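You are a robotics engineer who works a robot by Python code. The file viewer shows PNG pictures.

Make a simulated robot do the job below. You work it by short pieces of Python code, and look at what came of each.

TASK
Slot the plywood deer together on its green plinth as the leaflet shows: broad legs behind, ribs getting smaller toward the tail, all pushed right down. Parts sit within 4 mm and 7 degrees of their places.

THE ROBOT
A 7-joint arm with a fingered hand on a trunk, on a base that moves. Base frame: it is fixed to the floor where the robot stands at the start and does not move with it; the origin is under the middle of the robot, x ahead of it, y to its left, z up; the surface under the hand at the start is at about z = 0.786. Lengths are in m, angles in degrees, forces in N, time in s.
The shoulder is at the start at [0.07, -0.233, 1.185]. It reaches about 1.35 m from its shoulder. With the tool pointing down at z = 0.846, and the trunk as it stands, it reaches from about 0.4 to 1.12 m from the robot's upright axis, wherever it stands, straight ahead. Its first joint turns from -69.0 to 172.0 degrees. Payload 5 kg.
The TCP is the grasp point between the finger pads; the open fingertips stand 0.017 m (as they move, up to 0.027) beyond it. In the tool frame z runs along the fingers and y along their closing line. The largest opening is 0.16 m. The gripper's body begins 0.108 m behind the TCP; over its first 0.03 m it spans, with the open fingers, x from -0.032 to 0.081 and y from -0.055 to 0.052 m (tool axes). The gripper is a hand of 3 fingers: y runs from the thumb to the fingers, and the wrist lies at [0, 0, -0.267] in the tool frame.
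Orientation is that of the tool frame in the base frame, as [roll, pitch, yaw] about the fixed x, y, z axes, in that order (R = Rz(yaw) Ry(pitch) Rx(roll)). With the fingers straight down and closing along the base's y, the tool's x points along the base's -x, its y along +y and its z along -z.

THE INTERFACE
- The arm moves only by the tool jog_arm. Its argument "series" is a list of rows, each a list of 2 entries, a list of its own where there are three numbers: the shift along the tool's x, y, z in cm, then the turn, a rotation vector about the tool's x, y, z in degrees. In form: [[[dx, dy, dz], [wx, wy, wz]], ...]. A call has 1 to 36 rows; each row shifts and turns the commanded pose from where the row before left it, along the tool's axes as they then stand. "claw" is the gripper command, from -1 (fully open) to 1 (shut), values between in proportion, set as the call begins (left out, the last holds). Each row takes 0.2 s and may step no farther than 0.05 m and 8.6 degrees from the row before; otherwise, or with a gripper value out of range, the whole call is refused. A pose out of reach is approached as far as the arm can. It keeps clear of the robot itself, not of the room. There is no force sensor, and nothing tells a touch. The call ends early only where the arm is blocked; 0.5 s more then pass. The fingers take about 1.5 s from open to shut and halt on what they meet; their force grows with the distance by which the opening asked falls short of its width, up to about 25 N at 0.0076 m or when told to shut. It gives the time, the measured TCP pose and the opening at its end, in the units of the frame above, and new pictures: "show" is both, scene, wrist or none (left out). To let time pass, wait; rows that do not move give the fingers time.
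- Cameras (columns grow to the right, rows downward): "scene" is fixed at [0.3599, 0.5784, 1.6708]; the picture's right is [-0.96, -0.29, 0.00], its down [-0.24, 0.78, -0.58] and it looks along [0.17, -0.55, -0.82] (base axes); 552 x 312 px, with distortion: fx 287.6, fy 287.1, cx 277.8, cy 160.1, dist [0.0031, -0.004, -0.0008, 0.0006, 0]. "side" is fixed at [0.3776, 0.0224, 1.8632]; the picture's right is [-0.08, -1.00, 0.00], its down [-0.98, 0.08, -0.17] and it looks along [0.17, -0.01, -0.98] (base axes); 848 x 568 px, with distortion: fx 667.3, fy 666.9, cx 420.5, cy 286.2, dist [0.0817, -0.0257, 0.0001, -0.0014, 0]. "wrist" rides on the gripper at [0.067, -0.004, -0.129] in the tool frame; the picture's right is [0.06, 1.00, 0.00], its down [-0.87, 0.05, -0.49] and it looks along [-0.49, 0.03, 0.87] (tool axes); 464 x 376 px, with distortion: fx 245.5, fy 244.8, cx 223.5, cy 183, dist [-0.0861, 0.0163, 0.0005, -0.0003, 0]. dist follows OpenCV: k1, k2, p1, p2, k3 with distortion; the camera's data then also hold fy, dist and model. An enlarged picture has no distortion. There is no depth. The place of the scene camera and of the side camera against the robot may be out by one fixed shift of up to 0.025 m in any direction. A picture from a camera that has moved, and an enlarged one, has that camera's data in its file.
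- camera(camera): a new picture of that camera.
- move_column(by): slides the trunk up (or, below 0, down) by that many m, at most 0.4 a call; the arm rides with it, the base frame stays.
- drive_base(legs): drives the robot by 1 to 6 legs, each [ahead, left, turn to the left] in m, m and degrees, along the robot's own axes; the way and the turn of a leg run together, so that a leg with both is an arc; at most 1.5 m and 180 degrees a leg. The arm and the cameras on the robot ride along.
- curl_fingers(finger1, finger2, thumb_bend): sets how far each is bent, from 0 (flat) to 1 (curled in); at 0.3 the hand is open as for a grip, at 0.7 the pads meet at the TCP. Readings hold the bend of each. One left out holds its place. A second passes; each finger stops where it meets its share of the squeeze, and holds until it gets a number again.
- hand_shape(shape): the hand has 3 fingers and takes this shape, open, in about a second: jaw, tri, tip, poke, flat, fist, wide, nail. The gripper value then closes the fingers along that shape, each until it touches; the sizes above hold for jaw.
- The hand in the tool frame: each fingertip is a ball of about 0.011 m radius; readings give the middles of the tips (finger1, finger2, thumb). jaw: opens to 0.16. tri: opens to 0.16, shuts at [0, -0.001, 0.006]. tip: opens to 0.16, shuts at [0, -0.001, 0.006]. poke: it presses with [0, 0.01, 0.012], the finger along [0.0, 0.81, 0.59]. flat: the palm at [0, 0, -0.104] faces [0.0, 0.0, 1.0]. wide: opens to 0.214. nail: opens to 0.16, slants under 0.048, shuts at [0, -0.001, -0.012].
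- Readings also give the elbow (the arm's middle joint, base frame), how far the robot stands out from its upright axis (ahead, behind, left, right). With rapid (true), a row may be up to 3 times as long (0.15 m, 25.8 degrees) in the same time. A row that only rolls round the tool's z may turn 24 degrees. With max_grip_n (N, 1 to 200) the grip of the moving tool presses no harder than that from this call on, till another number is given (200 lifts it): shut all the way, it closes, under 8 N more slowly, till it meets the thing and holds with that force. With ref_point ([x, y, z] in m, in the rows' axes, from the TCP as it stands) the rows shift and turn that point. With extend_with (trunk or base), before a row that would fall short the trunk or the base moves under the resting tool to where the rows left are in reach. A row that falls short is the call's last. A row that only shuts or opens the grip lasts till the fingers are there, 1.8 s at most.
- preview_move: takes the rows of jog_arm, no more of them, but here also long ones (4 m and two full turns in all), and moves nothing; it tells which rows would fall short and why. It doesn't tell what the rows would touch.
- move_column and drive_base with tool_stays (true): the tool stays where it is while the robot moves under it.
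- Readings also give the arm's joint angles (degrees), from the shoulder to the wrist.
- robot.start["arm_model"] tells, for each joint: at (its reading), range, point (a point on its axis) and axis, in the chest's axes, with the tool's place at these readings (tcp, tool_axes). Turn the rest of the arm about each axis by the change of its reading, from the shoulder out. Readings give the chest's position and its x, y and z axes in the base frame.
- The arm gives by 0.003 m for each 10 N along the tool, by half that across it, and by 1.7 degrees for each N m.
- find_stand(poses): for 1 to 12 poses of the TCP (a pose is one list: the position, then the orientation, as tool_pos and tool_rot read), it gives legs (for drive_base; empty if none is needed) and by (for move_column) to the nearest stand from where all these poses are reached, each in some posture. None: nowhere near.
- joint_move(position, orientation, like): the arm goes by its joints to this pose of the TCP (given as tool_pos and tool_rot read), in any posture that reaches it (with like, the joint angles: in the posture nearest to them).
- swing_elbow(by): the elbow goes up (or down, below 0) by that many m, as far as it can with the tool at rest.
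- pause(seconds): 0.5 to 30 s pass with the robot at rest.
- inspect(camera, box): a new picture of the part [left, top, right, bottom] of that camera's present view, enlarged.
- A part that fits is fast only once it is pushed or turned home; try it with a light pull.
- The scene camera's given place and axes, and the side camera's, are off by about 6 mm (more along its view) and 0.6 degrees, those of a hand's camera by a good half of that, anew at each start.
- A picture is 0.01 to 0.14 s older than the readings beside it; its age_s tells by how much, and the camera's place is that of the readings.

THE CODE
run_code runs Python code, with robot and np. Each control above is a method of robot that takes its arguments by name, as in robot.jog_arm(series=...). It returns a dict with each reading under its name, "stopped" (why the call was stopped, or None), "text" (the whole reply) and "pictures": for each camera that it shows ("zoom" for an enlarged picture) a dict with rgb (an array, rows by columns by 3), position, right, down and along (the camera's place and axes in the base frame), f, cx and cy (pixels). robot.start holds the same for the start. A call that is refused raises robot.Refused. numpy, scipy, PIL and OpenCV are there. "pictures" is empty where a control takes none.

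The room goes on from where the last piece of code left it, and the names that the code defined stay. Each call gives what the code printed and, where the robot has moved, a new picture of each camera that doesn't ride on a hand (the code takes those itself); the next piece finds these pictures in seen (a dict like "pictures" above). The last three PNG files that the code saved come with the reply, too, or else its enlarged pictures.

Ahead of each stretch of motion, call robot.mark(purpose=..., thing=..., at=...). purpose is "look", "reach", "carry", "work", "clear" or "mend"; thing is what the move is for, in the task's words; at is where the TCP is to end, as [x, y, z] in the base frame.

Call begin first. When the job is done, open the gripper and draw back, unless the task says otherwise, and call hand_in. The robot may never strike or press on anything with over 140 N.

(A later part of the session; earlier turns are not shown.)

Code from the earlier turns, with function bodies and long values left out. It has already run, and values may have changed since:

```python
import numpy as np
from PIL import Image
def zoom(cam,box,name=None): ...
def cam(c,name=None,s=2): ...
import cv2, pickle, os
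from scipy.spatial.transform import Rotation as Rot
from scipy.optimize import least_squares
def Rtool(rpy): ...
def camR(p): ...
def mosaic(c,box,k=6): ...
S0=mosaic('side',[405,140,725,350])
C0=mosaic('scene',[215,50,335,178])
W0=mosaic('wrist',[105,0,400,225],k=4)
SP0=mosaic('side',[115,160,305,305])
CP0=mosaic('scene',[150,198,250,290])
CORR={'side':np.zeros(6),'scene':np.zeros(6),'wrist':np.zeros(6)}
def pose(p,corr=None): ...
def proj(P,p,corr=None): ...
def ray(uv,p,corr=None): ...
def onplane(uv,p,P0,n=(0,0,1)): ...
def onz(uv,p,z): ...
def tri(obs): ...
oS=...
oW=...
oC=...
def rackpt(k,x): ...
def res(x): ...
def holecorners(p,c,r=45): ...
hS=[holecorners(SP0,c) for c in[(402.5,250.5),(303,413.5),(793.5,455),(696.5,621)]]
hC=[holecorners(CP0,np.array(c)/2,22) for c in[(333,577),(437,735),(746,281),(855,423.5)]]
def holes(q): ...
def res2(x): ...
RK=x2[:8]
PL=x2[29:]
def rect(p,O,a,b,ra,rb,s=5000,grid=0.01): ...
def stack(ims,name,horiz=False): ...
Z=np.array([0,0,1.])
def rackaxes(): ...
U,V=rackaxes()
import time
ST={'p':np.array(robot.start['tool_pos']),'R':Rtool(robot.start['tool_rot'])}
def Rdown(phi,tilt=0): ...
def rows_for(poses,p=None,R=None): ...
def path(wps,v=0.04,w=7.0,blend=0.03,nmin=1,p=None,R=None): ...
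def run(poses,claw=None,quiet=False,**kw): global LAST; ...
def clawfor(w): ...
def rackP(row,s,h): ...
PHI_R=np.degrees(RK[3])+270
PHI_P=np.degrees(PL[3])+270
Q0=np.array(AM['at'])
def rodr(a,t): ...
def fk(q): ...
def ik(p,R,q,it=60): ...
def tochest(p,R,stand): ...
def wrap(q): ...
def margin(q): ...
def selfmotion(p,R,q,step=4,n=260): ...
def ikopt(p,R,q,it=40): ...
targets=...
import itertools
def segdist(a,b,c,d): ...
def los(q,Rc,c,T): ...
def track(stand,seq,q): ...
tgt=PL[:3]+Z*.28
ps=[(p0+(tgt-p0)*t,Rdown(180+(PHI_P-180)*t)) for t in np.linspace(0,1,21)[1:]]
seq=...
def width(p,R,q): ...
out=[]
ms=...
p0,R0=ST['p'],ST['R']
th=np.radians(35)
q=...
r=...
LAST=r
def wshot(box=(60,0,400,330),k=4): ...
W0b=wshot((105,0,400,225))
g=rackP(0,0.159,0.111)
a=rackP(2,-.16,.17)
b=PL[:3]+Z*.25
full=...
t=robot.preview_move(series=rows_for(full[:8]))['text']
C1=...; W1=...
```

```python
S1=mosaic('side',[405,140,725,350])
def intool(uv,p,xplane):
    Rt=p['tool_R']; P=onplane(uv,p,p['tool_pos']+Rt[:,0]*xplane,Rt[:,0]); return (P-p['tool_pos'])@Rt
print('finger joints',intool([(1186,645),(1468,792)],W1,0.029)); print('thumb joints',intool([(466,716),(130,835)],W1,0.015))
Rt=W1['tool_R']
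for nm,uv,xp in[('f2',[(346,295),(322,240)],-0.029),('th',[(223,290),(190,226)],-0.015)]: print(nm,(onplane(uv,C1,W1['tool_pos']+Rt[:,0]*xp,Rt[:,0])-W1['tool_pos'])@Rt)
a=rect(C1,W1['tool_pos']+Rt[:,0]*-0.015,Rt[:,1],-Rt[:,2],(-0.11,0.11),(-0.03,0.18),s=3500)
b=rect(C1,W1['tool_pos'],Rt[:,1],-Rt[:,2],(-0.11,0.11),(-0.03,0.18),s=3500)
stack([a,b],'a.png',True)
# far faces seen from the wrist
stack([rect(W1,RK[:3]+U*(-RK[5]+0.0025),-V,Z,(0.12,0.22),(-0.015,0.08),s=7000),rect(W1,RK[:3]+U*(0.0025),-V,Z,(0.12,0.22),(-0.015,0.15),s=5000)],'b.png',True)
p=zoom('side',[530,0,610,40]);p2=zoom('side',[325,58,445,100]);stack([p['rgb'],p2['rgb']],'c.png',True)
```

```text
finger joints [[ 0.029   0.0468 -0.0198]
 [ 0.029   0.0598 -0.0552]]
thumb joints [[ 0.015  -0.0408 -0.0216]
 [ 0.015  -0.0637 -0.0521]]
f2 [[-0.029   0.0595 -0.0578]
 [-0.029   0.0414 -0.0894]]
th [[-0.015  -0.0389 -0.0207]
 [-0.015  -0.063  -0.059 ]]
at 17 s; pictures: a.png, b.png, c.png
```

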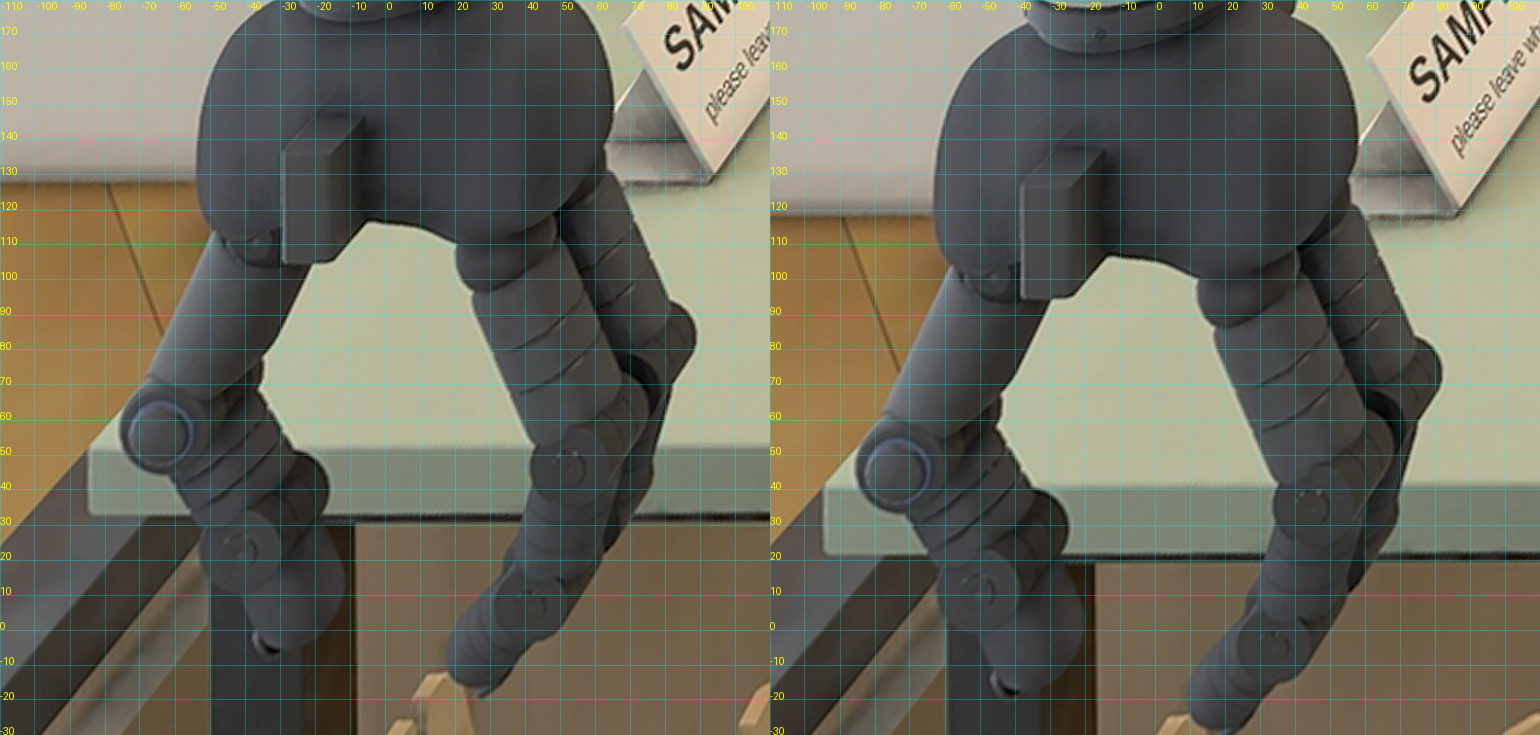

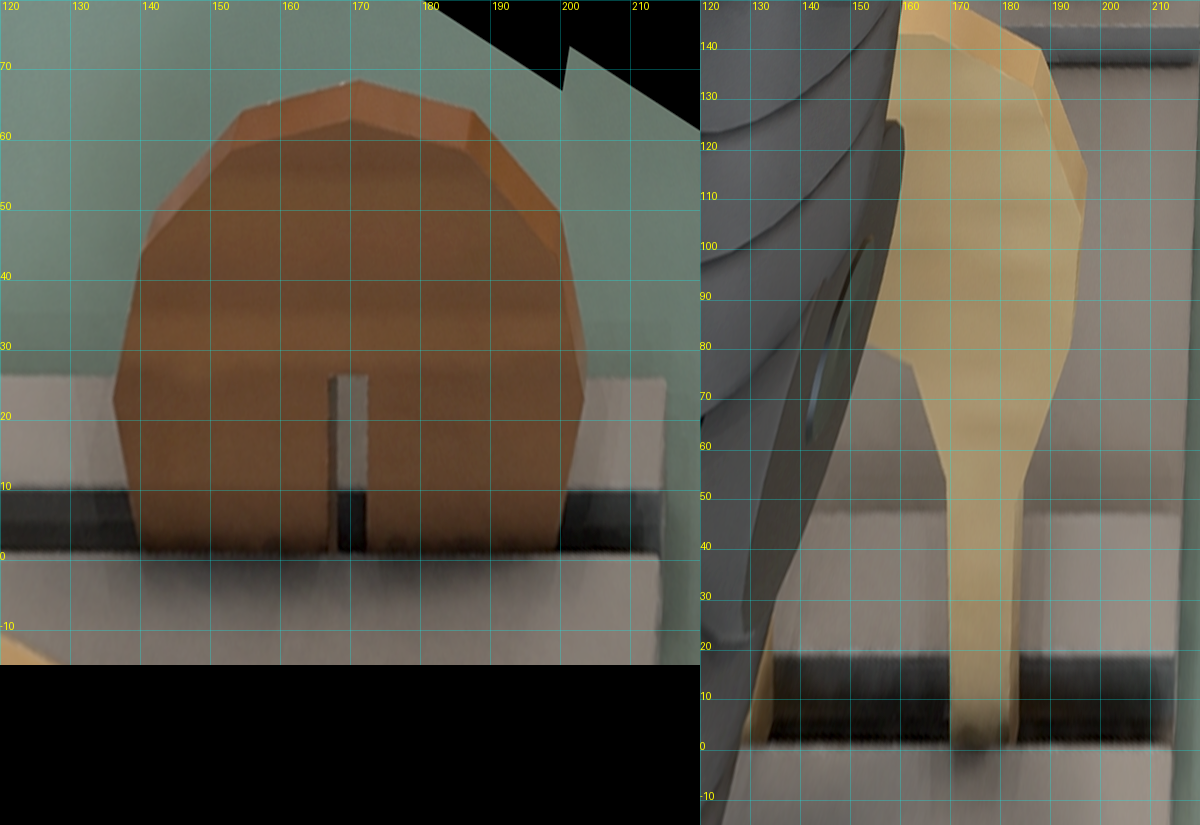

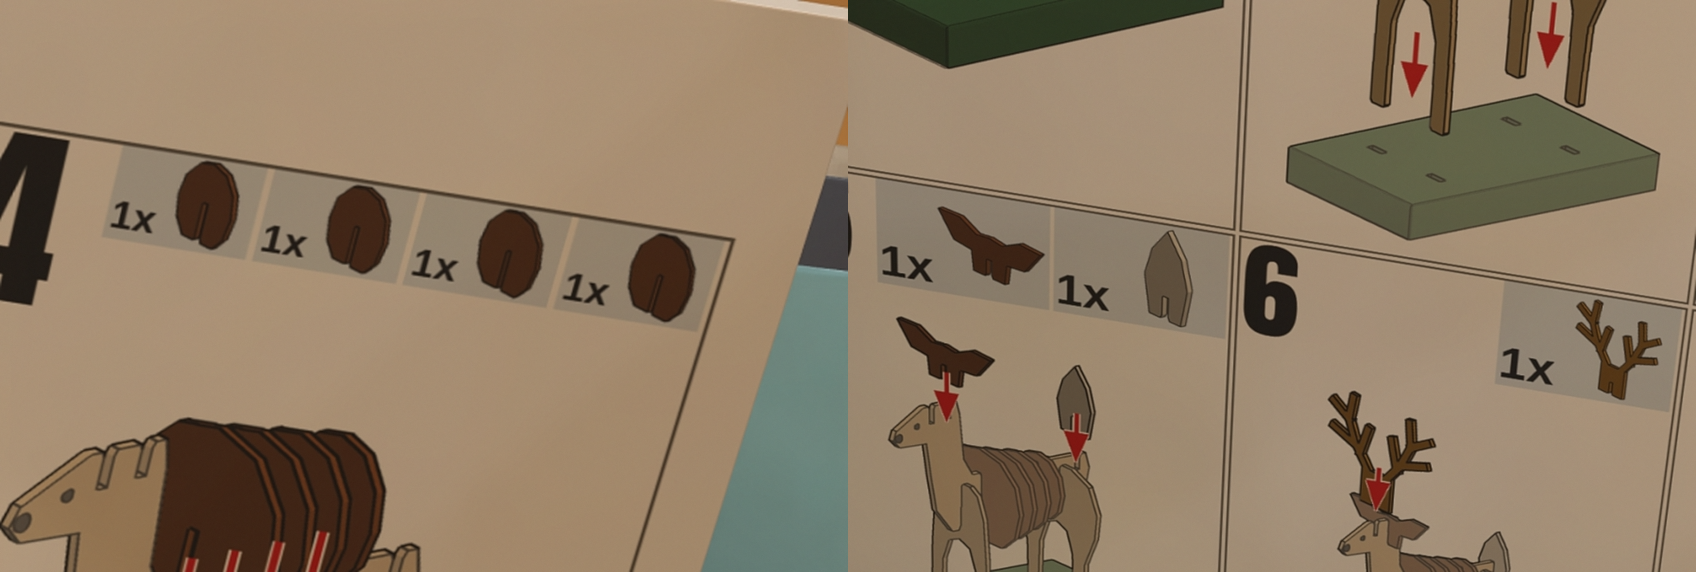

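```python
from scipy.ndimage import map_coordinates, gaussian_filter
PAR={}; PRI={}
def setp(n,v,sig=None,mean=None):
    PAR[n]=np.array(v,float)
    if sig is not None: PRI[n]=(np.array(v if mean is None else mean,float),np.ones(len(PAR[n]))*np.array(sig,float))
D2R=np.pi/180
HALF={ # right half outlines, mm, height from the rail top (bottom at -10); first and last on the axis
'fleg':[(0,117),(2.75,117),(2.75,139.8),(4.2,141.8),(11,141.8),(21,135.5),(28,113),(31,70),(32,2),(32,-7),(30.8,-10),(21.2,-10),(20,-7),(20,2),(19,52),(12,75.5),(0,81)],
'rleg':[(0,117),(2.75,117),(2.75,139.8),(4.2,141.8),(16,141.8),(36,131),(46,104.5),(44,80),(33,52),(32,2),(32,-7),(30.8,-10),(21.2,-10),(20,-7),(20,2),(19,52),(12,75.5),(0,81)],
'r1':[(0,84),(22.5,79.5),(41,60),(45.5,32),(40.5,4),(22.5,-10),(4.2,-10),(2.75,-8),(2.75,35.5),(0,35.5)],
'r2':[(0,74),(19.7,70),(35.5,52.5),(39.5,27.5),(35,2),(19.7,-10),(4.2,-10),(2.75,-8),(2.75,31.5),(0,31.5)],
'r3':[(0,63),(16.7,59.5),(30,44),(33.5,23),(30,1),(16.7,-10),(4.2,-10),(2.75,-8),(2.75,26),(0,26)],
'r4':[(0,52.5),(13.5,49.5),(24.5,36),(27.3,18),(24.3,-1),(13.5,-10),(4.2,-10),(2.75,-8),(2.75,21),(0,21)],
'ears':[(0,24.5),(13,23.5),(29.5,32),(51.5,31),(36,8.5),(18,6),(18,-10),(4.2,-10),(2.75,-8),(2.75,4),(0,4)],
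'tail':[(0,58),(13,40),(19,20),(15,-10),(4.2,-10),(2.75,-8),(2.75,6),(0,6)],
'antl':[(0,30),(9,30),(20,46),(10.5,81),(19,83.5),(27,56),(37.5,84),(33.5,112),(42,113),(45.5,88),(66,101),(70.5,93),(45,78),(39,60),(65.5,70),(68,62),(31,47),(20,31),(20,-10),(4.2,-10),(2.75,-8),(2.75,6),(0,6)]}
def topslot(c,top,bot): return [(c-4.2,top),(c-2.75,top-2),(c-2.75,bot),(c+2.75,bot),(c+2.75,top-2),(c+4.2,top)]
def botslot(c): return [(c+4.2,-10),(c+2.75,-8),(c+2.75,12),(c-2.75,12),(c-2.75,-8),(c-4.2,-10)]
sp=[(-189,96.5),(-185,106),(-152,125)]+topslot(-140.5,125,107)+topslot(-119.5,125,109)+[(-110,125),(-105.5,107),(-101,63),(-90,44)]
for c in(-76,-52,-28,-4): sp+=topslot(c,44,20)
sp+=topslot(42,44,28)+[(51,44),(56.5,29),(52,2),(38,-10)]+botslot(22)+botslot(-102)+[(-118,-10),(-135.5,12),(-147.5,87),(-181.5,88)]
SHAPE={k:np.array(v,float)+[0,10] for k,v in HALF.items()}; SHAPE['spine']=np.array(sp,float)+[40,10]
PARTS=list(SHAPE)
for k,v in SHAPE.items(): setp('sh_'+k,v.ravel()/1000,0.0007)
setp('thick',[0.005],0.0003)
HOME={'fleg':(0,.1595),'spine':(0,-.040),'rleg':(1,.149),'r1':(1,.0295),'antl':(1,-.0835),'tail':(1,-.175),'r2':(2,-.160),'ears':(2,-.051),'r4':(2,.059),'r3':(2,.169)}
setp('rack',[RK[0],RK[1],RK[2],0,0,RK[3]-np.pi/2],[.02,.02,.02,1e-4,1e-4,.1]); setp('sh_rack',[RK[4],RK[5],RK[6],RK[7],0.010],[.01,.003,.001,.001,.002])
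setp('plinth',[PL[0],PL[1],PL[2],0,0,PL[3]],[.02,.02,.02,1e-4,1e-4,.1]); setp('sh_plinth',[.229,.109,.024,.124,.052,.0058,.0129],[.003,.003,.003,.001,.001,.0005,.0005])
for k,(row,s_) in HOME.items(): setp(k,[0,0,0,0,0,0]); setp(k,[s_,(1-row)*RK[5],-.010,0,0,0],[.003,.0004,.0001,1*D2R,.05*D2R,.5*D2R])
for c in CORR: setp('c_'+c,CORR[c])
PRI['c_wrist']=(np.zeros(6),np.r_[[.0025]*3,[.3*D2R]*3])
for c in('side','scene'): PRI['c_'+c]=(CORR[c]*[1,1,1,0,0,0],np.r_[[.008]*3,[.5*D2R]*3])
PARENT={k:'rack' for k in PARTS}; PARENT.update(rack=None,plinth=None)
def T6(v): return Rot.from_euler('xyz',v[3:]).as_matrix(),np.array(v[:3])
def to6(R,t): return np.r_[t,Rot.from_matrix(R).as_euler('xyz')]
def outline(kind):
    h=PAR['sh_'+kind].reshape(-1,2)
    if kind=='spine': return h
    h=h.copy(); h[0,0]=h[-1,0]=0
    return np.r_[h,h[-2:0:-1]*[-1,1]]
def boxv(x0,x1,y0,y1,z0,z1): return [(x,y,z) for z in(z1,z0) for x,y in((x0,y0),(x1,y0),(x1,y1),(x0,y1))]
def geom(kind):
    if kind=='rack':
        L,pi,g,w,h=PAR['sh_rack']; Vx=[];E=[]
        for r_ in(-1,0,1):
            for a,b in((g/2,g/2+w),(-g/2-w,-g/2)):
                n=len(Vx); Vx+=boxv(-L/2,L/2,r_*pi+a,r_*pi+b,-h,0); E+=[(n+i,n+(i+1)%4) for i in range(4)]
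        return np.array(Vx),np.array(E)
    if kind=='plinth':
        L,W,H,a,b,hx,hy=PAR['sh_plinth']; Vx=boxv(-L/2,L/2,-W/2,W/2,-H,0); E=[(i,(i+1)%4) for i in range(4)]
        for sx in(1,-1):
            for sy in(1,-1):
                n=len(Vx); Vx+=boxv(sx*a/2-hx/2,sx*a/2+hx/2,sy*b/2-hy/2,sy*b/2+hy/2,0,0)[:4]; E+=[(n+i,n+(i+1)%4) for i in range(4)]
        return np.array(Vx),np.array(E)
    o=outline(kind); n=len(o); t=PAR['thick'][0]/2
    Vx=np.r_[np.c_[o[:,0],np.full(n,-t),o[:,1]],np.c_[o[:,0],np.full(n,t),o[:,1]]]
    E=[(i,(i+1)%n) for i in range(n)]+[(n+i,n+(i+1)%n) for i in range(n)]
    d=np.roll(o,-1,0)-o; d/=np.linalg.norm(d,axis=1)[:,None]
    E+=[(i,n+i) for i in range(n) if d[i]@d[i-1]<np.cos(14*D2R)]
    return Vx,np.array(E)
def KIND(o): return o.split('@')[0]
def objT(o,view=None):
    R,t=T6(PAR[o]); pa=PARENT[o]
    if pa is None: return R,t
    Rp,tp=toolT(view) if pa=='tool' else objT(pa,view)
    return Rp@R,tp+Rp@t
CAMT=np.array([0.0668,-0.0042,-0.1297]); CAMR=Rot.from_euler('xyz',[-29.41,0.07,86.47],degrees=True).as_matrix()
def toolT(v):
    """tool pose of the stop at which view v was taken"""
    R,t=STOP[v['stop']]['T']; a=PAR['adj%d'%v['stop']]; return Rot.from_rotvec(a[3:]).as_matrix()@R,t+a[:3]
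def pose(p,corr=None):
    c=PAR['c_'+p['cam']]
    if p['cam']=='wrist' and 'stop' in p:
        Rt,tt=toolT(p); t=tt+Rt@CAMT; R=Rt@CAMR
    else:
        if '_R' not in p: p['_R']=camR(p)
        R=p['_R']; t=np.array(p['position'],float)
    return t+R@c[:3], R@Rot.from_rotvec(c[3:]).as_matrix()
STOP=[]
def newstop(w,objs,others=(),tips=None):
    Rc=camR(w)@CAMR.T; tc=w['position']-Rc@CAMT
    R=Rot.from_matrix([Rc,w['tool_R']]).mean().as_matrix(); t=(tc+w['tool_pos'])/2
    i=len(STOP); STOP.append(dict(T=(R,t),cam=(Rc,tc),read=(w['tool_R'],w['tool_pos']),cmd=w.get('cmd'),tips=w.get('tips',tips),views=[w]+list(others),objs=list(objs)))
    setp('adj%d'%i,np.zeros(6),np.r_[[.0007]*3,[.1*D2R]*3])
    for v in STOP[i]['views']: v['stop']=i
    return i
def handcaps(tips):
    caps=[]
    for k,tp in enumerate(np.array(tips)):
        x=tp[0]; y=abs(tp[1]); dy=y-0.031; sg=1 if k<2 else -1
        pts=[(y,tp[2]),(.047+.85*dy,-.020),(.060+.5*dy,-.056),(.035,-.112)] if k<2 else [(y,tp[2]),(.040+.95*dy,-.021),(.0635+.5*dy,-.055),(.035,-.110)]
        P=np.array([(x,sg*a,b) for a,b in pts])
        caps+=[(P[0],P[1],.0118),(P[1],P[2],.014),(P[2],P[3],.015)]
        for j in(1,2): caps.append((P[j]-[.009,0,0],P[j]+[.009,0,0],.0135))
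    caps+=[(np.array([0,-.025,-.138]),np.array([0,.025,-.138]),.036),(np.array([0,0,-.16]),np.array([0,0,-.30]),.04),(np.array([.065,0,-.15]),np.array([.05,0,-.19]),.0)]
    return caps
def rayseg(P,D,Lmax,a,b):
    u=b-a; s=np.linspace(0,1,9)[:,None]; Q=a+s*u; W=Q[None]-P[:,None]; t=np.clip(np.einsum('nkj,nj->nk',W,D),0,Lmax[:,None])
    return np.linalg.norm(W-t[...,None]*D[:,None],axis=2).min(1)
def occluded(P,v,objs):
    C,_=pose(v); D=C-P; Lm=np.linalg.norm(D,axis=1); D=D/Lm[:,None]; occ=np.zeros(len(P),bool)
    for o in objs:
        kind=KIND(o); R,t=objT(o,v); p=(P-t)@R; d=D@R; d=np.where(np.abs(d)<1e-9,1e-9,d); Vx,_=geom(kind)
        boxes=[Vx[i:i+8] for i in range(0,48,8)] if kind=='rack' else [Vx]
        for B in boxes:
            lo,hi=B.min(0)+6e-5,B.max(0)-6e-5; t0=(lo-p)/d; t1=(hi-p)/d
            ta=np.maximum(np.minimum(t0,t1).max(1),2e-4); tb=np.minimum(np.maximum(t0,t1).min(1),Lm); hit=np.where((tb>ta)&~occ)[0]
            if not len(hit): continue
            if kind in('rack','plinth'): occ[hit]=True; continue
            ol=outline(kind); o0=ol.min(0)-.001; m=np.zeros(np.ceil((ol.max(0)-o0+.001)*1e4).astype(int)[::-1]+1,np.uint8)
            cv2.fillPoly(m,[np.round((ol-o0)*1e4).astype(np.int32)],1); m=cv2.erode(m,np.ones((3,3),np.uint8))
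            tt=ta[hit,None]+(tb-ta)[hit,None]*np.linspace(0,1,70)**1.5; q=p[hit,None]+tt[...,None]*d[hit,None]
            ij=np.round((q[...,[0,2]]-o0)*1e4).astype(int); occ[hit]=m[ij[...,1],ij[...,0]].any(1)
    st=STOP[v['stop']]; Rt,tt=toolT(v)
    for a,b,r_ in handcaps(st['tips']):
        if r_>0: occ|=rayseg(P,D,Lm,tt+Rt@a,tt+Rt@b)<r_+0.0005
    return occ
def sample(v,o,win,objs,step=7,thr=3.0):
    Vx,E=geom(KIND(o)); R,t=objT(o,v); Pw=Vx@R.T+t; C,Rc=pose(v)
    if ((Pw-C)@Rc[:,2]).min()<0.02: return None
    uv=proj(Pw,v); ei=[];al=[]
    for k,(i,j) in enumerate(E):
        L=np.linalg.norm(uv[j]-uv[i])
        if L<5: continue
        n=int(np.clip((L-4)//step,1,40 if KIND(o) in('rack','plinth') else 12)); a=(np.arange(n)+.5)/n; a=(2+a*(L-4))/L; ei+=[k]*n; al+=list(a)
    if not ei: return None
    ei=np.array(ei); al=np.array(al); P=Pw[E[ei,0]]*(1-al[:,None])+Pw[E[ei,1]]*al[:,None]; c=proj(P,v); H,W=v['rgb'].shape[:2]; mg=win+8
    ok=(c[:,0]>mg)&(c[:,0]<W-mg)&(c[:,1]>mg)&(c[:,1]<H-mg)
    for poly in v.get('mask',[]): ok&=np.array([cv2.pointPolygonTest(np.array(poly,np.float32),(float(a),float(b)),False)<0 for a,b in c])
    ei,al,P,c=ei[ok],al[ok],P[ok],c[ok]
    if not len(ei): return None
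    ok=~occluded(P,v,objs); ei,al,P,c=ei[ok],al[ok],P[ok],c[ok]
    if not len(ei): return None
    tg=uv[E[ei,1]]-uv[E[ei,0]]; L=np.linalg.norm(tg,axis=1); tg/=L[:,None]; nr=np.c_[-tg[:,1],tg[:,0]]
    if '_g' not in v: v['_g']=[gaussian_filter(v['rgb'][...,k].astype(np.float32),0.6) for k in range(3)]
    s=np.arange(-win-1,win+1.01,0.5); a=np.linspace(-1,1,5)[None,:]*np.minimum(3,L/4)[:,None]
    X=c[:,None,None]+s[None,:,None,None]*nr[:,None,None]+a[:,None,:,None]*tg[:,None,None]
    pr=np.stack([map_coordinates(g,[X[...,1],X[...,0]],order=1).mean(2) for g in v['_g']],-1)
    blk=pr.max(2).min(1)<3
    g=np.linalg.norm(pr[:,2:]-pr[:,:-2],axis=2); s=s[1:-1]
    pk=(g[:,1:-1]>=g[:,:-2])&(g[:,1:-1]>g[:,2:]); sc=np.where(pk,np.minimum(g[:,1:-1],25)*np.exp(-.5*(s[1:-1]/(win*.6))**2),0)
    k=sc.argmax(1)+1; I=np.arange(len(k)); g0,g1,g2=g[I,k-1],g[I,k],g[I,k+1]
    off=s[k]+0.5*0.5*(g0-g2)/np.minimum(g0-2*g1+g2,-1e-6); ok=(sc.max(1)>0)&(g1>thr)&~blk
    if ok.sum()==0: return None
    return dict(v=v,o=o,ei=ei[ok],al=al[ok],q=(c+off[:,None]*nr)[ok],n=nr[ok],w=np.clip(g1[ok]/12,0.3,1)/0.6/np.sqrt(np.maximum(1,np.bincount(ei)[ei][ok]/3)))
def bres(b):
    Vx,E=geom(KIND(b['o'])); R,t=objT(b['o'],b['v']); e=E[np.minimum(b['ei'],len(E)-1)] if 'E' not in b else b['E'][b['ei']]
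    P=(Vx[e[:,0]]*(1-b['al'][:,None])+Vx[e[:,1]]*b['al'][:,None])@R.T+t
    return ((proj(P,b['v'])-b['q'])*b['n']).sum(1)
def deps(b):
    o=b['o']; v=b['v']; d=['sh_'+KIND(o),'thick','c_'+v['cam']]
    if v['cam']=='wrist': d.append('adj%d'%v['stop'])
    while o is not None:
        if o=='tool': d.append('adj%d'%v['stop']); break
        d.append(o); o=PARENT[o]
    return list(dict.fromkeys(d))
def blocks(stops,win,only=None,cams=None):
    B=[]
    for i in stops:
        for v in STOP[i]['views']:
            if cams and v['cam'] not in cams: continue
            for o in STOP[i]['objs']:
                if only and o not in only: continue
                b=sample(v,o,win,STOP[i]['objs'])
                if b is not None: b['E']=geom(KIND(o))[1]; B.append(b)
    return B
COV={}
def solve(B,free,it=3,c=1.0,verbose=True):
    idx={};n=0
    for f in free: idx[f]=slice(n,n+len(PAR[f])); n+=len(PAR[f])
    for k in range(it):
        H=np.zeros((n,n)); g=np.zeros(n); allr=[]
        for b in B:
            r0=bres(b); allr.append(r0); w=b['w']/np.sqrt(1+(r0/c)**2)/ (1+(r0/(3*c))**2)**.5; cols=[];J=[]
            for d in deps(b):
                if d not in idx: continue
                for j in range(len(PAR[d])):
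                    PAR[d][j]+=1e-6; J.append((bres(b)-r0)/1e-6); PAR[d][j]-=1e-6; cols.append(idx[d].start+j)
            if not cols: continue
            J=np.array(J).T*w[:,None]; H[np.ix_(cols,cols)]+=J.T@J; g[cols]+=J.T@(r0*w)
        for f in free:
            m,s_=PRI[f]; ii=np.arange(n)[idx[f]]; H[ii,ii]+=1/s_**2; g[ii]+=(PAR[f]-m)/s_**2
        dx=-np.linalg.solve(H,g)
        for f in free: PAR[f]+=dx[idx[f]]
    Cv=np.linalg.inv(H)
    for f in free: COV[f]=np.sqrt(np.diag(Cv)[idx[f]])
    r=np.abs(np.concatenate([bres(b) for b in B]))
    if verbose: print('n',len(r),'median px',round(float(np.median(r)),2),'in 1px',round(float((r<1).mean()),2))
def overlay(v,objs=None,box=None,s=1,B=None,gam=0.75):
    objs=objs or STOP[v['stop']]['objs']; im=np.clip(255*(v['rgb']/255.)**gam,0,255).astype(np.uint8)
    l,t_,r_,b_=box if box is not None else (0,0,im.shape[1],im.shape[0]); l=max(0,int(l)); t_=max(0,int(t_))
    im=cv2.resize(im[t_:int(b_),l:int(r_)],None,fx=s,fy=s,interpolation=cv2.INTER_CUBIC)
    for o in objs:
        Vx,E=geom(KIND(o)); R,t=objT(o,v); Pw=Vx@R.T+t; C,Rc=pose(v)
        if ((Pw-C)@Rc[:,2]).min()<0.02: continue
        uv=proj(Pw,v); P=np.concatenate([Pw[i]+(Pw[j]-Pw[i])*np.linspace(0,1,int(min(400,2+np.linalg.norm(uv[i]-uv[j])*s/5)))[:,None] for i,j in E])
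        c=(proj(P,v)-[l,t_]+.5)*s-.5; ok=(c[:,0]>=0)&(c[:,1]>=0)&(c[:,0]<im.shape[1]-1)&(c[:,1]<im.shape[0]-1)
        if not ok.any(): continue
        c=c[ok][~occluded(P[ok],v,STOP[v['stop']]['objs'])]; ij=np.round(c).astype(int); im[ij[:,1],ij[:,0]]=(0,255,255) if KIND(o) in PARTS else (255,0,255)
    return Image.fromarray(im)
ALL=['rack','plinth']+PARTS
newstop(W0,ALL,[S0,C0,SP0,CP0],tips=robot.start['fingertips']); newstop(W0b,ALL); newstop(W1,ALL,[S1,C1])
# point picks to pull W1 in
oW1={(0,0,-1):(755,294),(0,1,-1):(796,296),(0,2,-1):(819,298),(0,3,-1):(860,301),(1,0,-1):(1103,320),(1,1,-1):(1144,323),(1,2,-1):(1166,325),(1,3,-1):(1205,328),(2,0,-1):(1444,345),(2,1,-1):(1482,348),(2,2,-1):(1504,350),(2,3,-1):(1543,353),(0,0,1):(719,1260),(0,3,1):(777,1264),(1,0,1):(918,1268),(2,0,1):(1113,1276)}
def rk2(k):
    L,pi,g,w,h=PAR['sh_rack']; R,t=T6(PAR['rack']); return t+R@np.array([-k[2]*L/2,(1-k[0])*pi+[g/2+w,g/2,-g/2,-g/2-w][k[1]],0])
def lsq(fun,free):
    x0=np.concatenate([PAR[f] for f in free])
    def F(x):
        k=0; pr=[]
        for f in free: n=len(PAR[f]); PAR[f]=x[k:k+n].copy(); k+=n; pr.append((PAR[f]-PRI[f][0])/PRI[f][1])
        return np.r_[fun(),np.concatenate(pr)]
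    s=least_squares(F,x0,x_scale=0.003); F(s.x); return s
def hl():
    R,t=T6(PAR['plinth']); a,b=PAR['sh_plinth'][3:5]; return np.array([(a/2,-b/2,0),(a/2,b/2,0),(-a/2,-b/2,0),(-a/2,b/2,0)])@R.T+t
def f():
    r=[(proj(np.array([rk2(k) for k in o]),p)-list(o.values())).ravel() for p,o in((S0,oS),(W0,oW),(C0,oC),(W1,oW1))]
    return np.r_[np.concatenate(r),2*(proj(hl(),SP0)-[a[0] for a in hS]).ravel(),2*(proj(hl(),CP0)-[a[0] for a in hC]).ravel()]
s=lsq(f,['rack','sh_rack','plinth','sh_plinth','c_side','c_scene','c_wrist','adj0','adj2'])
print(np.abs(f()).max(),np.std(f()))
for k in['rack','sh_rack','plinth','sh_plinth','c_side','c_scene','c_wrist','adj0','adj2']: print(k,PAR[k])
overlay(S0).save('a.png'); overlay(W1,box=(650,250,1650,1500)).save('b.png')
```

```text
2.8809450092870748 0.7059325785807112
rack [ 0.6101 -0.2317  0.8001 -0.      0.     -1.7867]
sh_rack [0.4297 0.1    0.0063 0.0116 0.01  ]
plinth [0.6941 0.3397 0.8088 0.     0.     1.004 ]
sh_plinth [0.229  0.109  0.024  0.1241 0.052  0.0058 0.0129]
c_side [ 0.0083 -0.0159 -0.0089 -0.0021 -0.0025  0.0015]
c_scene [-0.0155 -0.015   0.0011  0.0021  0.0073 -0.0063]
c_wrist [0.0002 0.0004 0.0005 0.0043 0.0026 0.0002]
adj0 [ 0.     -0.     -0.0002 -0.0002 -0.0013  0.    ]
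adj2 [-0.0001  0.      0.0002 -0.0017  0.0008  0.0001]
at 17 s; pictures: a.png, b.png
```

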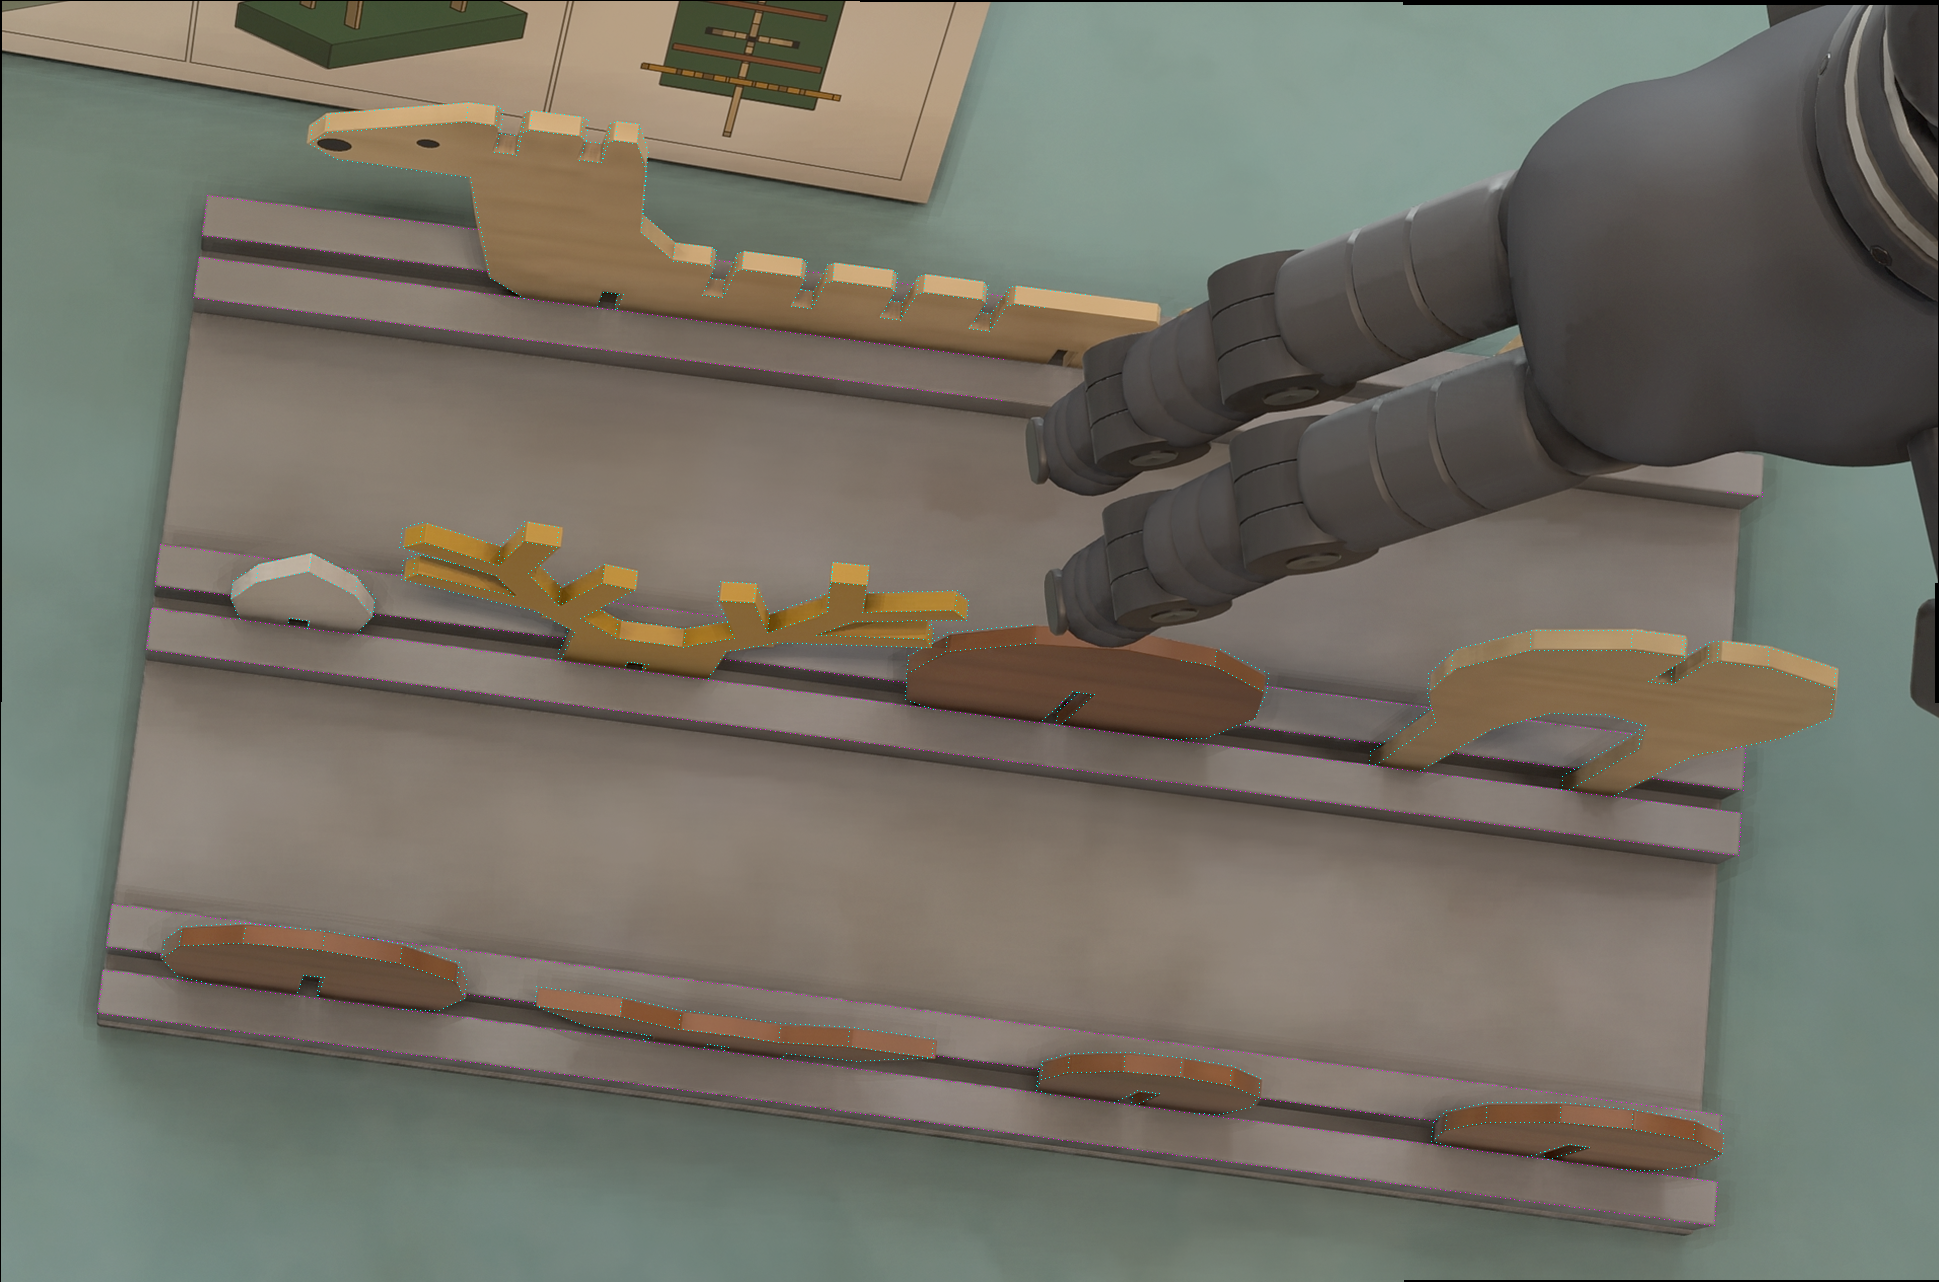

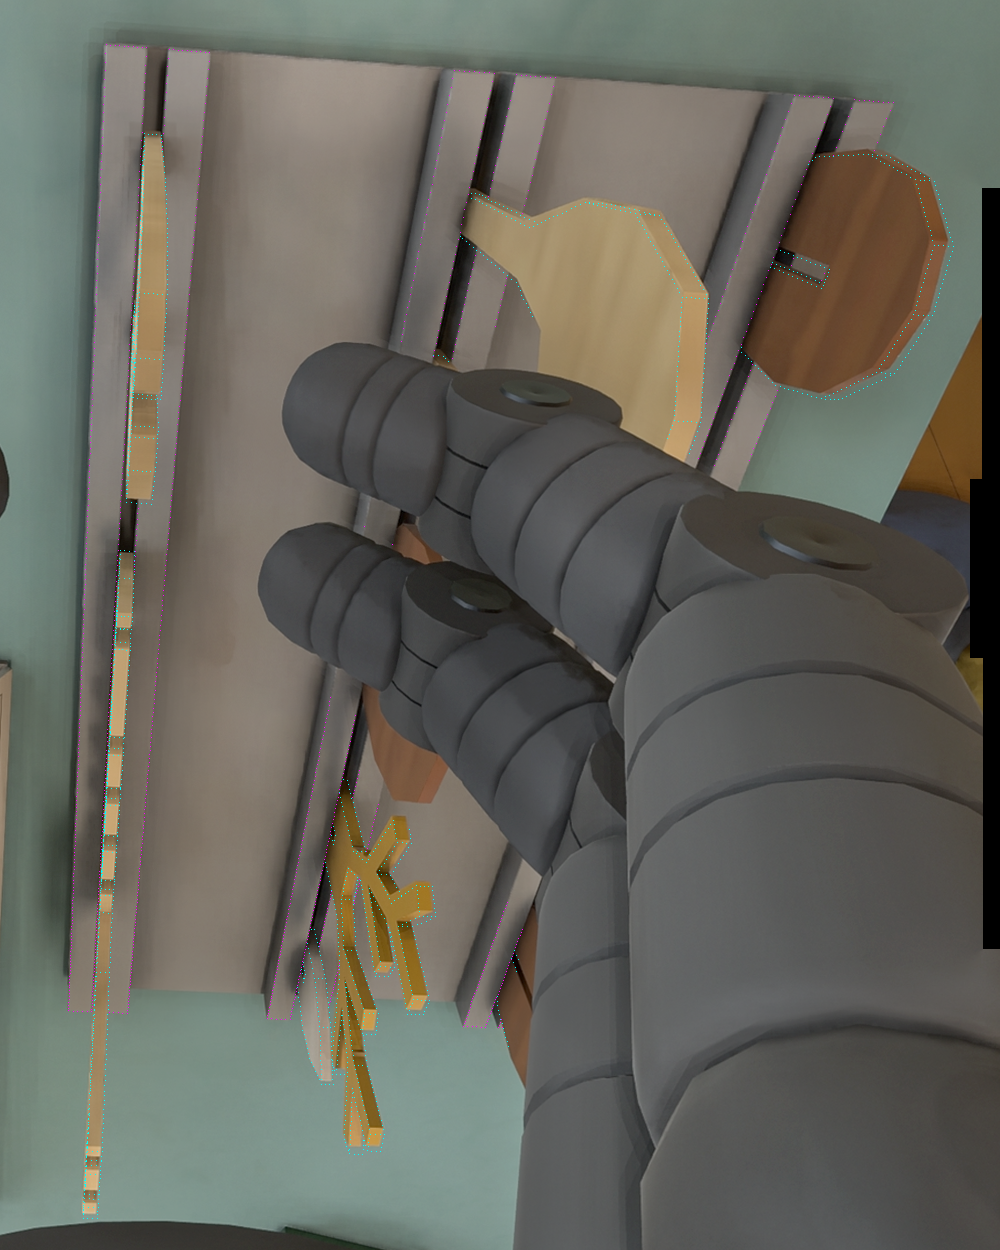

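```python
S1['mask']=[[(1560,0),(2000,0),(2000,1400),(1380,1400),(1400,1100),(1560,1080)]]
t0=time.time()
CAMS=['c_side','c_scene','c_wrist']; ADJ=['adj0','adj1','adj2']
B=blocks([0,1,2],6,only=['rack','plinth']); solve(B,['rack','plinth','sh_rack','sh_plinth']+CAMS+ADJ,c=2)
B=blocks([0,1,2],6); solve(B,ALL+['sh_rack','sh_plinth']+CAMS+ADJ,c=2)
FULL=ALL+['sh_'+k for k in ALL]+['thick']+CAMS+ADJ
B=blocks([0,1,2],4); solve(B,FULL,c=1.5,it=2); print(time.time()-t0)
B=blocks([0,1,2],3); solve(B,FULL,c=1,it=2)
B=blocks([0,1,2],2); solve(B,FULL,c=.7,it=2); print(time.time()-t0)
def show(*ks):
    for k in ks:
        v=PAR[k]
        if len(v)==6 and not k.startswith('sh_'): print(k,np.round(v[:3]*1000,2),np.round(v[3:]/D2R,2),'+-',np.round(COV[k][:3]*1000,2) if k in COV else '',np.round(COV[k][3:]/D2R,2) if k in COV else '')
        else: print(k,np.round(v*1000,2).tolist())
show(*FULL)
overlay(W1,box=(650,250,1650,1500)).save('b.png'); overlay(C0,s=2).save('a.png')
```

```text
n 2642 median px 0.17 in 1px 0.92
n 10355 median px 0.35 in 1px 0.83
n 10288 median px 0.19 in 1px 0.94
10.442108392715454
n 10240 median px 0.18 in 1px 0.94
n 10145 median px 0.18 in 1px 0.95
19.910229921340942
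rack [ 609.32 -230.53  798.37] [   0.     -0.   -102.44] +- [0.71 0.73 2.31] [0.01 0.01 0.2 ]
plinth [693.57 341.79 807.84] [ 0.    0.   57.46] +- [2.26 0.83 2.33] [0.01 0.01 0.2 ]
fleg [160.41 100.18  -9.98] [ 0.08 -0.03 -0.06] +- [0.14 0.09 0.09] [0.04 0.03 0.05]
rleg [150.22  -0.19 -10.01] [-0.03  0.05  0.03] +- [0.13 0.07 0.09] [0.04 0.03 0.04]
r1 [ 30.01  -0.41 -10.12] [-0.18  0.02  0.08] +- [0.06 0.08 0.1 ] [0.07 0.04 0.04]
r2 [-160.26 -100.61  -10.13] [-0.26  0.   -0.02] +- [0.13 0.09 0.1 ] [0.05 0.04 0.04]
r3 [ 170.34 -100.35  -10.13] [-0.08  0.03  0.05] +- [0.14 0.08 0.09] [0.05 0.04 0.04]
r4 [  60.08 -100.47  -10.12] [-0.15  0.    0.04] +- [0.08 0.08 0.1 ] [0.06 0.05 0.06]
ears [ -50.04 -100.38  -10.13] [-0.13 -0.01  0.01] +- [0.07 0.09 0.1 ] [0.1  0.05 0.03]
tail [-175.31   -0.24  -10.04] [0.   0.04 0.03] +- [0.14 0.08 0.1 ] [0.1  0.05 0.11]
antl [-83.18  -0.2  -10.22] [-0.02  0.06 -0.01] +- [0.07 0.04 0.09] [0.04 0.02 0.01]
spine [-40.11 100.09 -10.13] [ 0.02 -0.06  0.02] +- [0.11 0.08 0.08] [0.04 0.04 0.02]
sh_rack [430.67, 100.29, 6.36, 11.75, 10.0]
sh_plinth [229.8, 109.89, 24.0, 124.31, 52.11, 5.56, 12.76]
sh_fleg [0.0, 127.18, 2.92, 127.05, 2.82, 149.3, 4.07, 152.5, 12.05, 152.34, 20.98, 145.41, 27.8, 122.71, 30.85, 79.81, 32.04, 12.01, 31.99, 2.92, 30.8, 0.01, 21.2, 0.0, 20.07, 3.05, 20.22, 12.01, 19.1, 62.2, 12.09, 85.46, 0.0, 91.31]
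sh_rleg [0.0, 127.08, 2.8, 127.42, 2.97, 149.59, 4.25, 152.29, 16.0, 152.38, 36.1, 141.28, 46.07, 114.92, 44.05, 89.12, 33.38, 60.16, 31.69, 11.95, 32.57, 2.76, 30.8, 0.0, 21.2, 0.0, 19.9, 2.96, 20.26, 12.0, 19.18, 62.16, 12.1, 85.37, 0.0, 91.29]
sh_r1 [0.0, 93.41, 22.72, 87.95, 40.51, 68.61, 45.92, 41.73, 40.1, 12.24, 22.85, -0.5, 4.2, 0.0, 2.64, 1.81, 2.88, 45.75, 0.0, 45.75]
sh_r2 [0.0, 82.82, 19.83, 77.84, 35.33, 60.77, 40.02, 37.69, 34.53, 11.25, 19.92, -0.22, 4.22, 0.14, 2.59, 2.12, 2.82, 41.23, 0.0, 41.23]
sh_r3 [0.0, 72.2, 16.68, 67.86, 29.73, 53.04, 33.98, 32.05, 29.99, 10.55, 16.82, -0.3, 4.2, -0.14, 2.81, 1.9, 2.86, 35.46, 0.0, 35.46]
sh_r4 [0.0, 61.76, 13.72, 58.05, 24.48, 45.31, 28.19, 26.41, 24.6, 8.56, 13.47, 0.01, 4.2, -0.03, 3.23, 1.95, 2.76, 30.44, 0.0, 30.44]
sh_ears [0.0, 33.64, 13.02, 31.67, 30.05, 40.59, 51.95, 39.66, 36.27, 17.94, 17.95, 15.68, 17.91, 0.0, 4.2, -0.04, 3.07, 2.12, 2.92, 13.87, 0.0, 13.87]
sh_tail [0.0, 67.73, 12.78, 50.17, 18.96, 28.36, 14.32, 0.05, 4.2, 0.0, 2.63, 2.0, 2.75, 15.87, 0.0, 15.87]
sh_antl [0.0, 39.92, 8.29, 39.75, 20.1, 55.84, 10.57, 90.97, 19.17, 93.24, 26.82, 65.09, 37.46, 91.43, 33.01, 121.64, 41.85, 122.88, 45.55, 97.3, 65.6, 109.93, 70.25, 102.41, 45.65, 86.82, 38.33, 69.6, 64.75, 79.27, 67.84, 71.31, 32.32, 57.43, 20.04, 40.43, 19.99, -0.23, 4.2, 0.0, 2.56, 1.82, 2.8, 15.8, 0.0, 15.8]
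sh_spine [-149.9, 105.92, -145.94, 115.8, -111.76, 135.01, -105.09, 134.72, -103.66, 132.46, -103.7, 116.64, -98.13, 116.77, -98.26, 132.2, -96.59, 134.8, -84.08, 134.7, -82.7, 132.72, -82.48, 118.62, -77.21, 118.56, -77.06, 132.5, -75.59, 134.75, -69.83, 134.69, -65.16, 117.73, -61.17, 72.8, -49.97, 54.53, -40.19, 54.33, -38.77, 51.87, -38.72, 29.97, -33.07, 30.21, -33.07, 51.46, -31.71, 54.4, -16.13, 54.27, -14.75, 51.79, -14.74, 29.74, -9.2, 30.23, -8.97, 51.5, -7.66, 54.37, 7.9, 54.2, 9.36, 51.57, 9.18, 29.88, 14.9, 29.89, 14.94, 51.05, 16.37, 54.27, 31.97, 54.15, 33.36, 51.83, 33.28, 29.9, 38.99, 30.0, 39.02, 51.14, 40.45, 54.17, 78.09, 54.04, 79.5, 51.66, 79.38, 37.76, 85.03, 38.04, 85.22, 52.12, 86.49, 54.01, 92.24, 54.04, 97.18, 38.54, 91.83, 11.41, 78.2, -0.23, 66.2, -0.0, 65.05, 2.1, 64.9, 22.06, 59.35, 22.09, 59.37, 2.0, 57.8, 0.0, -57.8, 0.0, -59.31, 2.06, -59.16, 22.43, -65.09, 22.37, -64.24, 2.03, -66.2, 0.0, -77.88, 0.1, -96.11, 22.51, -108.22, 96.96, -141.83, 98.0]
thick [4.87]
c_side [  5.93 -11.44  -9.83] [ 0.05 -0.1   0.13] +- [1.37 1.3  2.31] [0.03 0.04 0.19]
c_scene [-10.38 -13.28  -0.19] [ 0.06  0.18 -0.13] +- [3.23 1.58 2.02] [0.03 0.12 0.16]
c_wrist [1.39 0.99 0.79] [0.35 0.12 0.03] +- [0.9  1.26 2.  ] [0.06 0.11 0.18]
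adj0 [-0.1   0.39 -0.27] [ 0.01  0.06 -0.02] +- [0.49 0.49 0.41] [0.06 0.06 0.06]
adj1 [ 0.29 -0.37  0.47] [-0.    0.04 -0.  ] +- [0.49 0.49 0.41] [0.06 0.06 0.06]
adj2 [-0.12 -0.07 -0.22] [ 0.05 -0.01  0.03] +- [0.68 0.68 0.42] [0.06 0.06 0.06]
at 17 s; pictures: b.png, a.png
```

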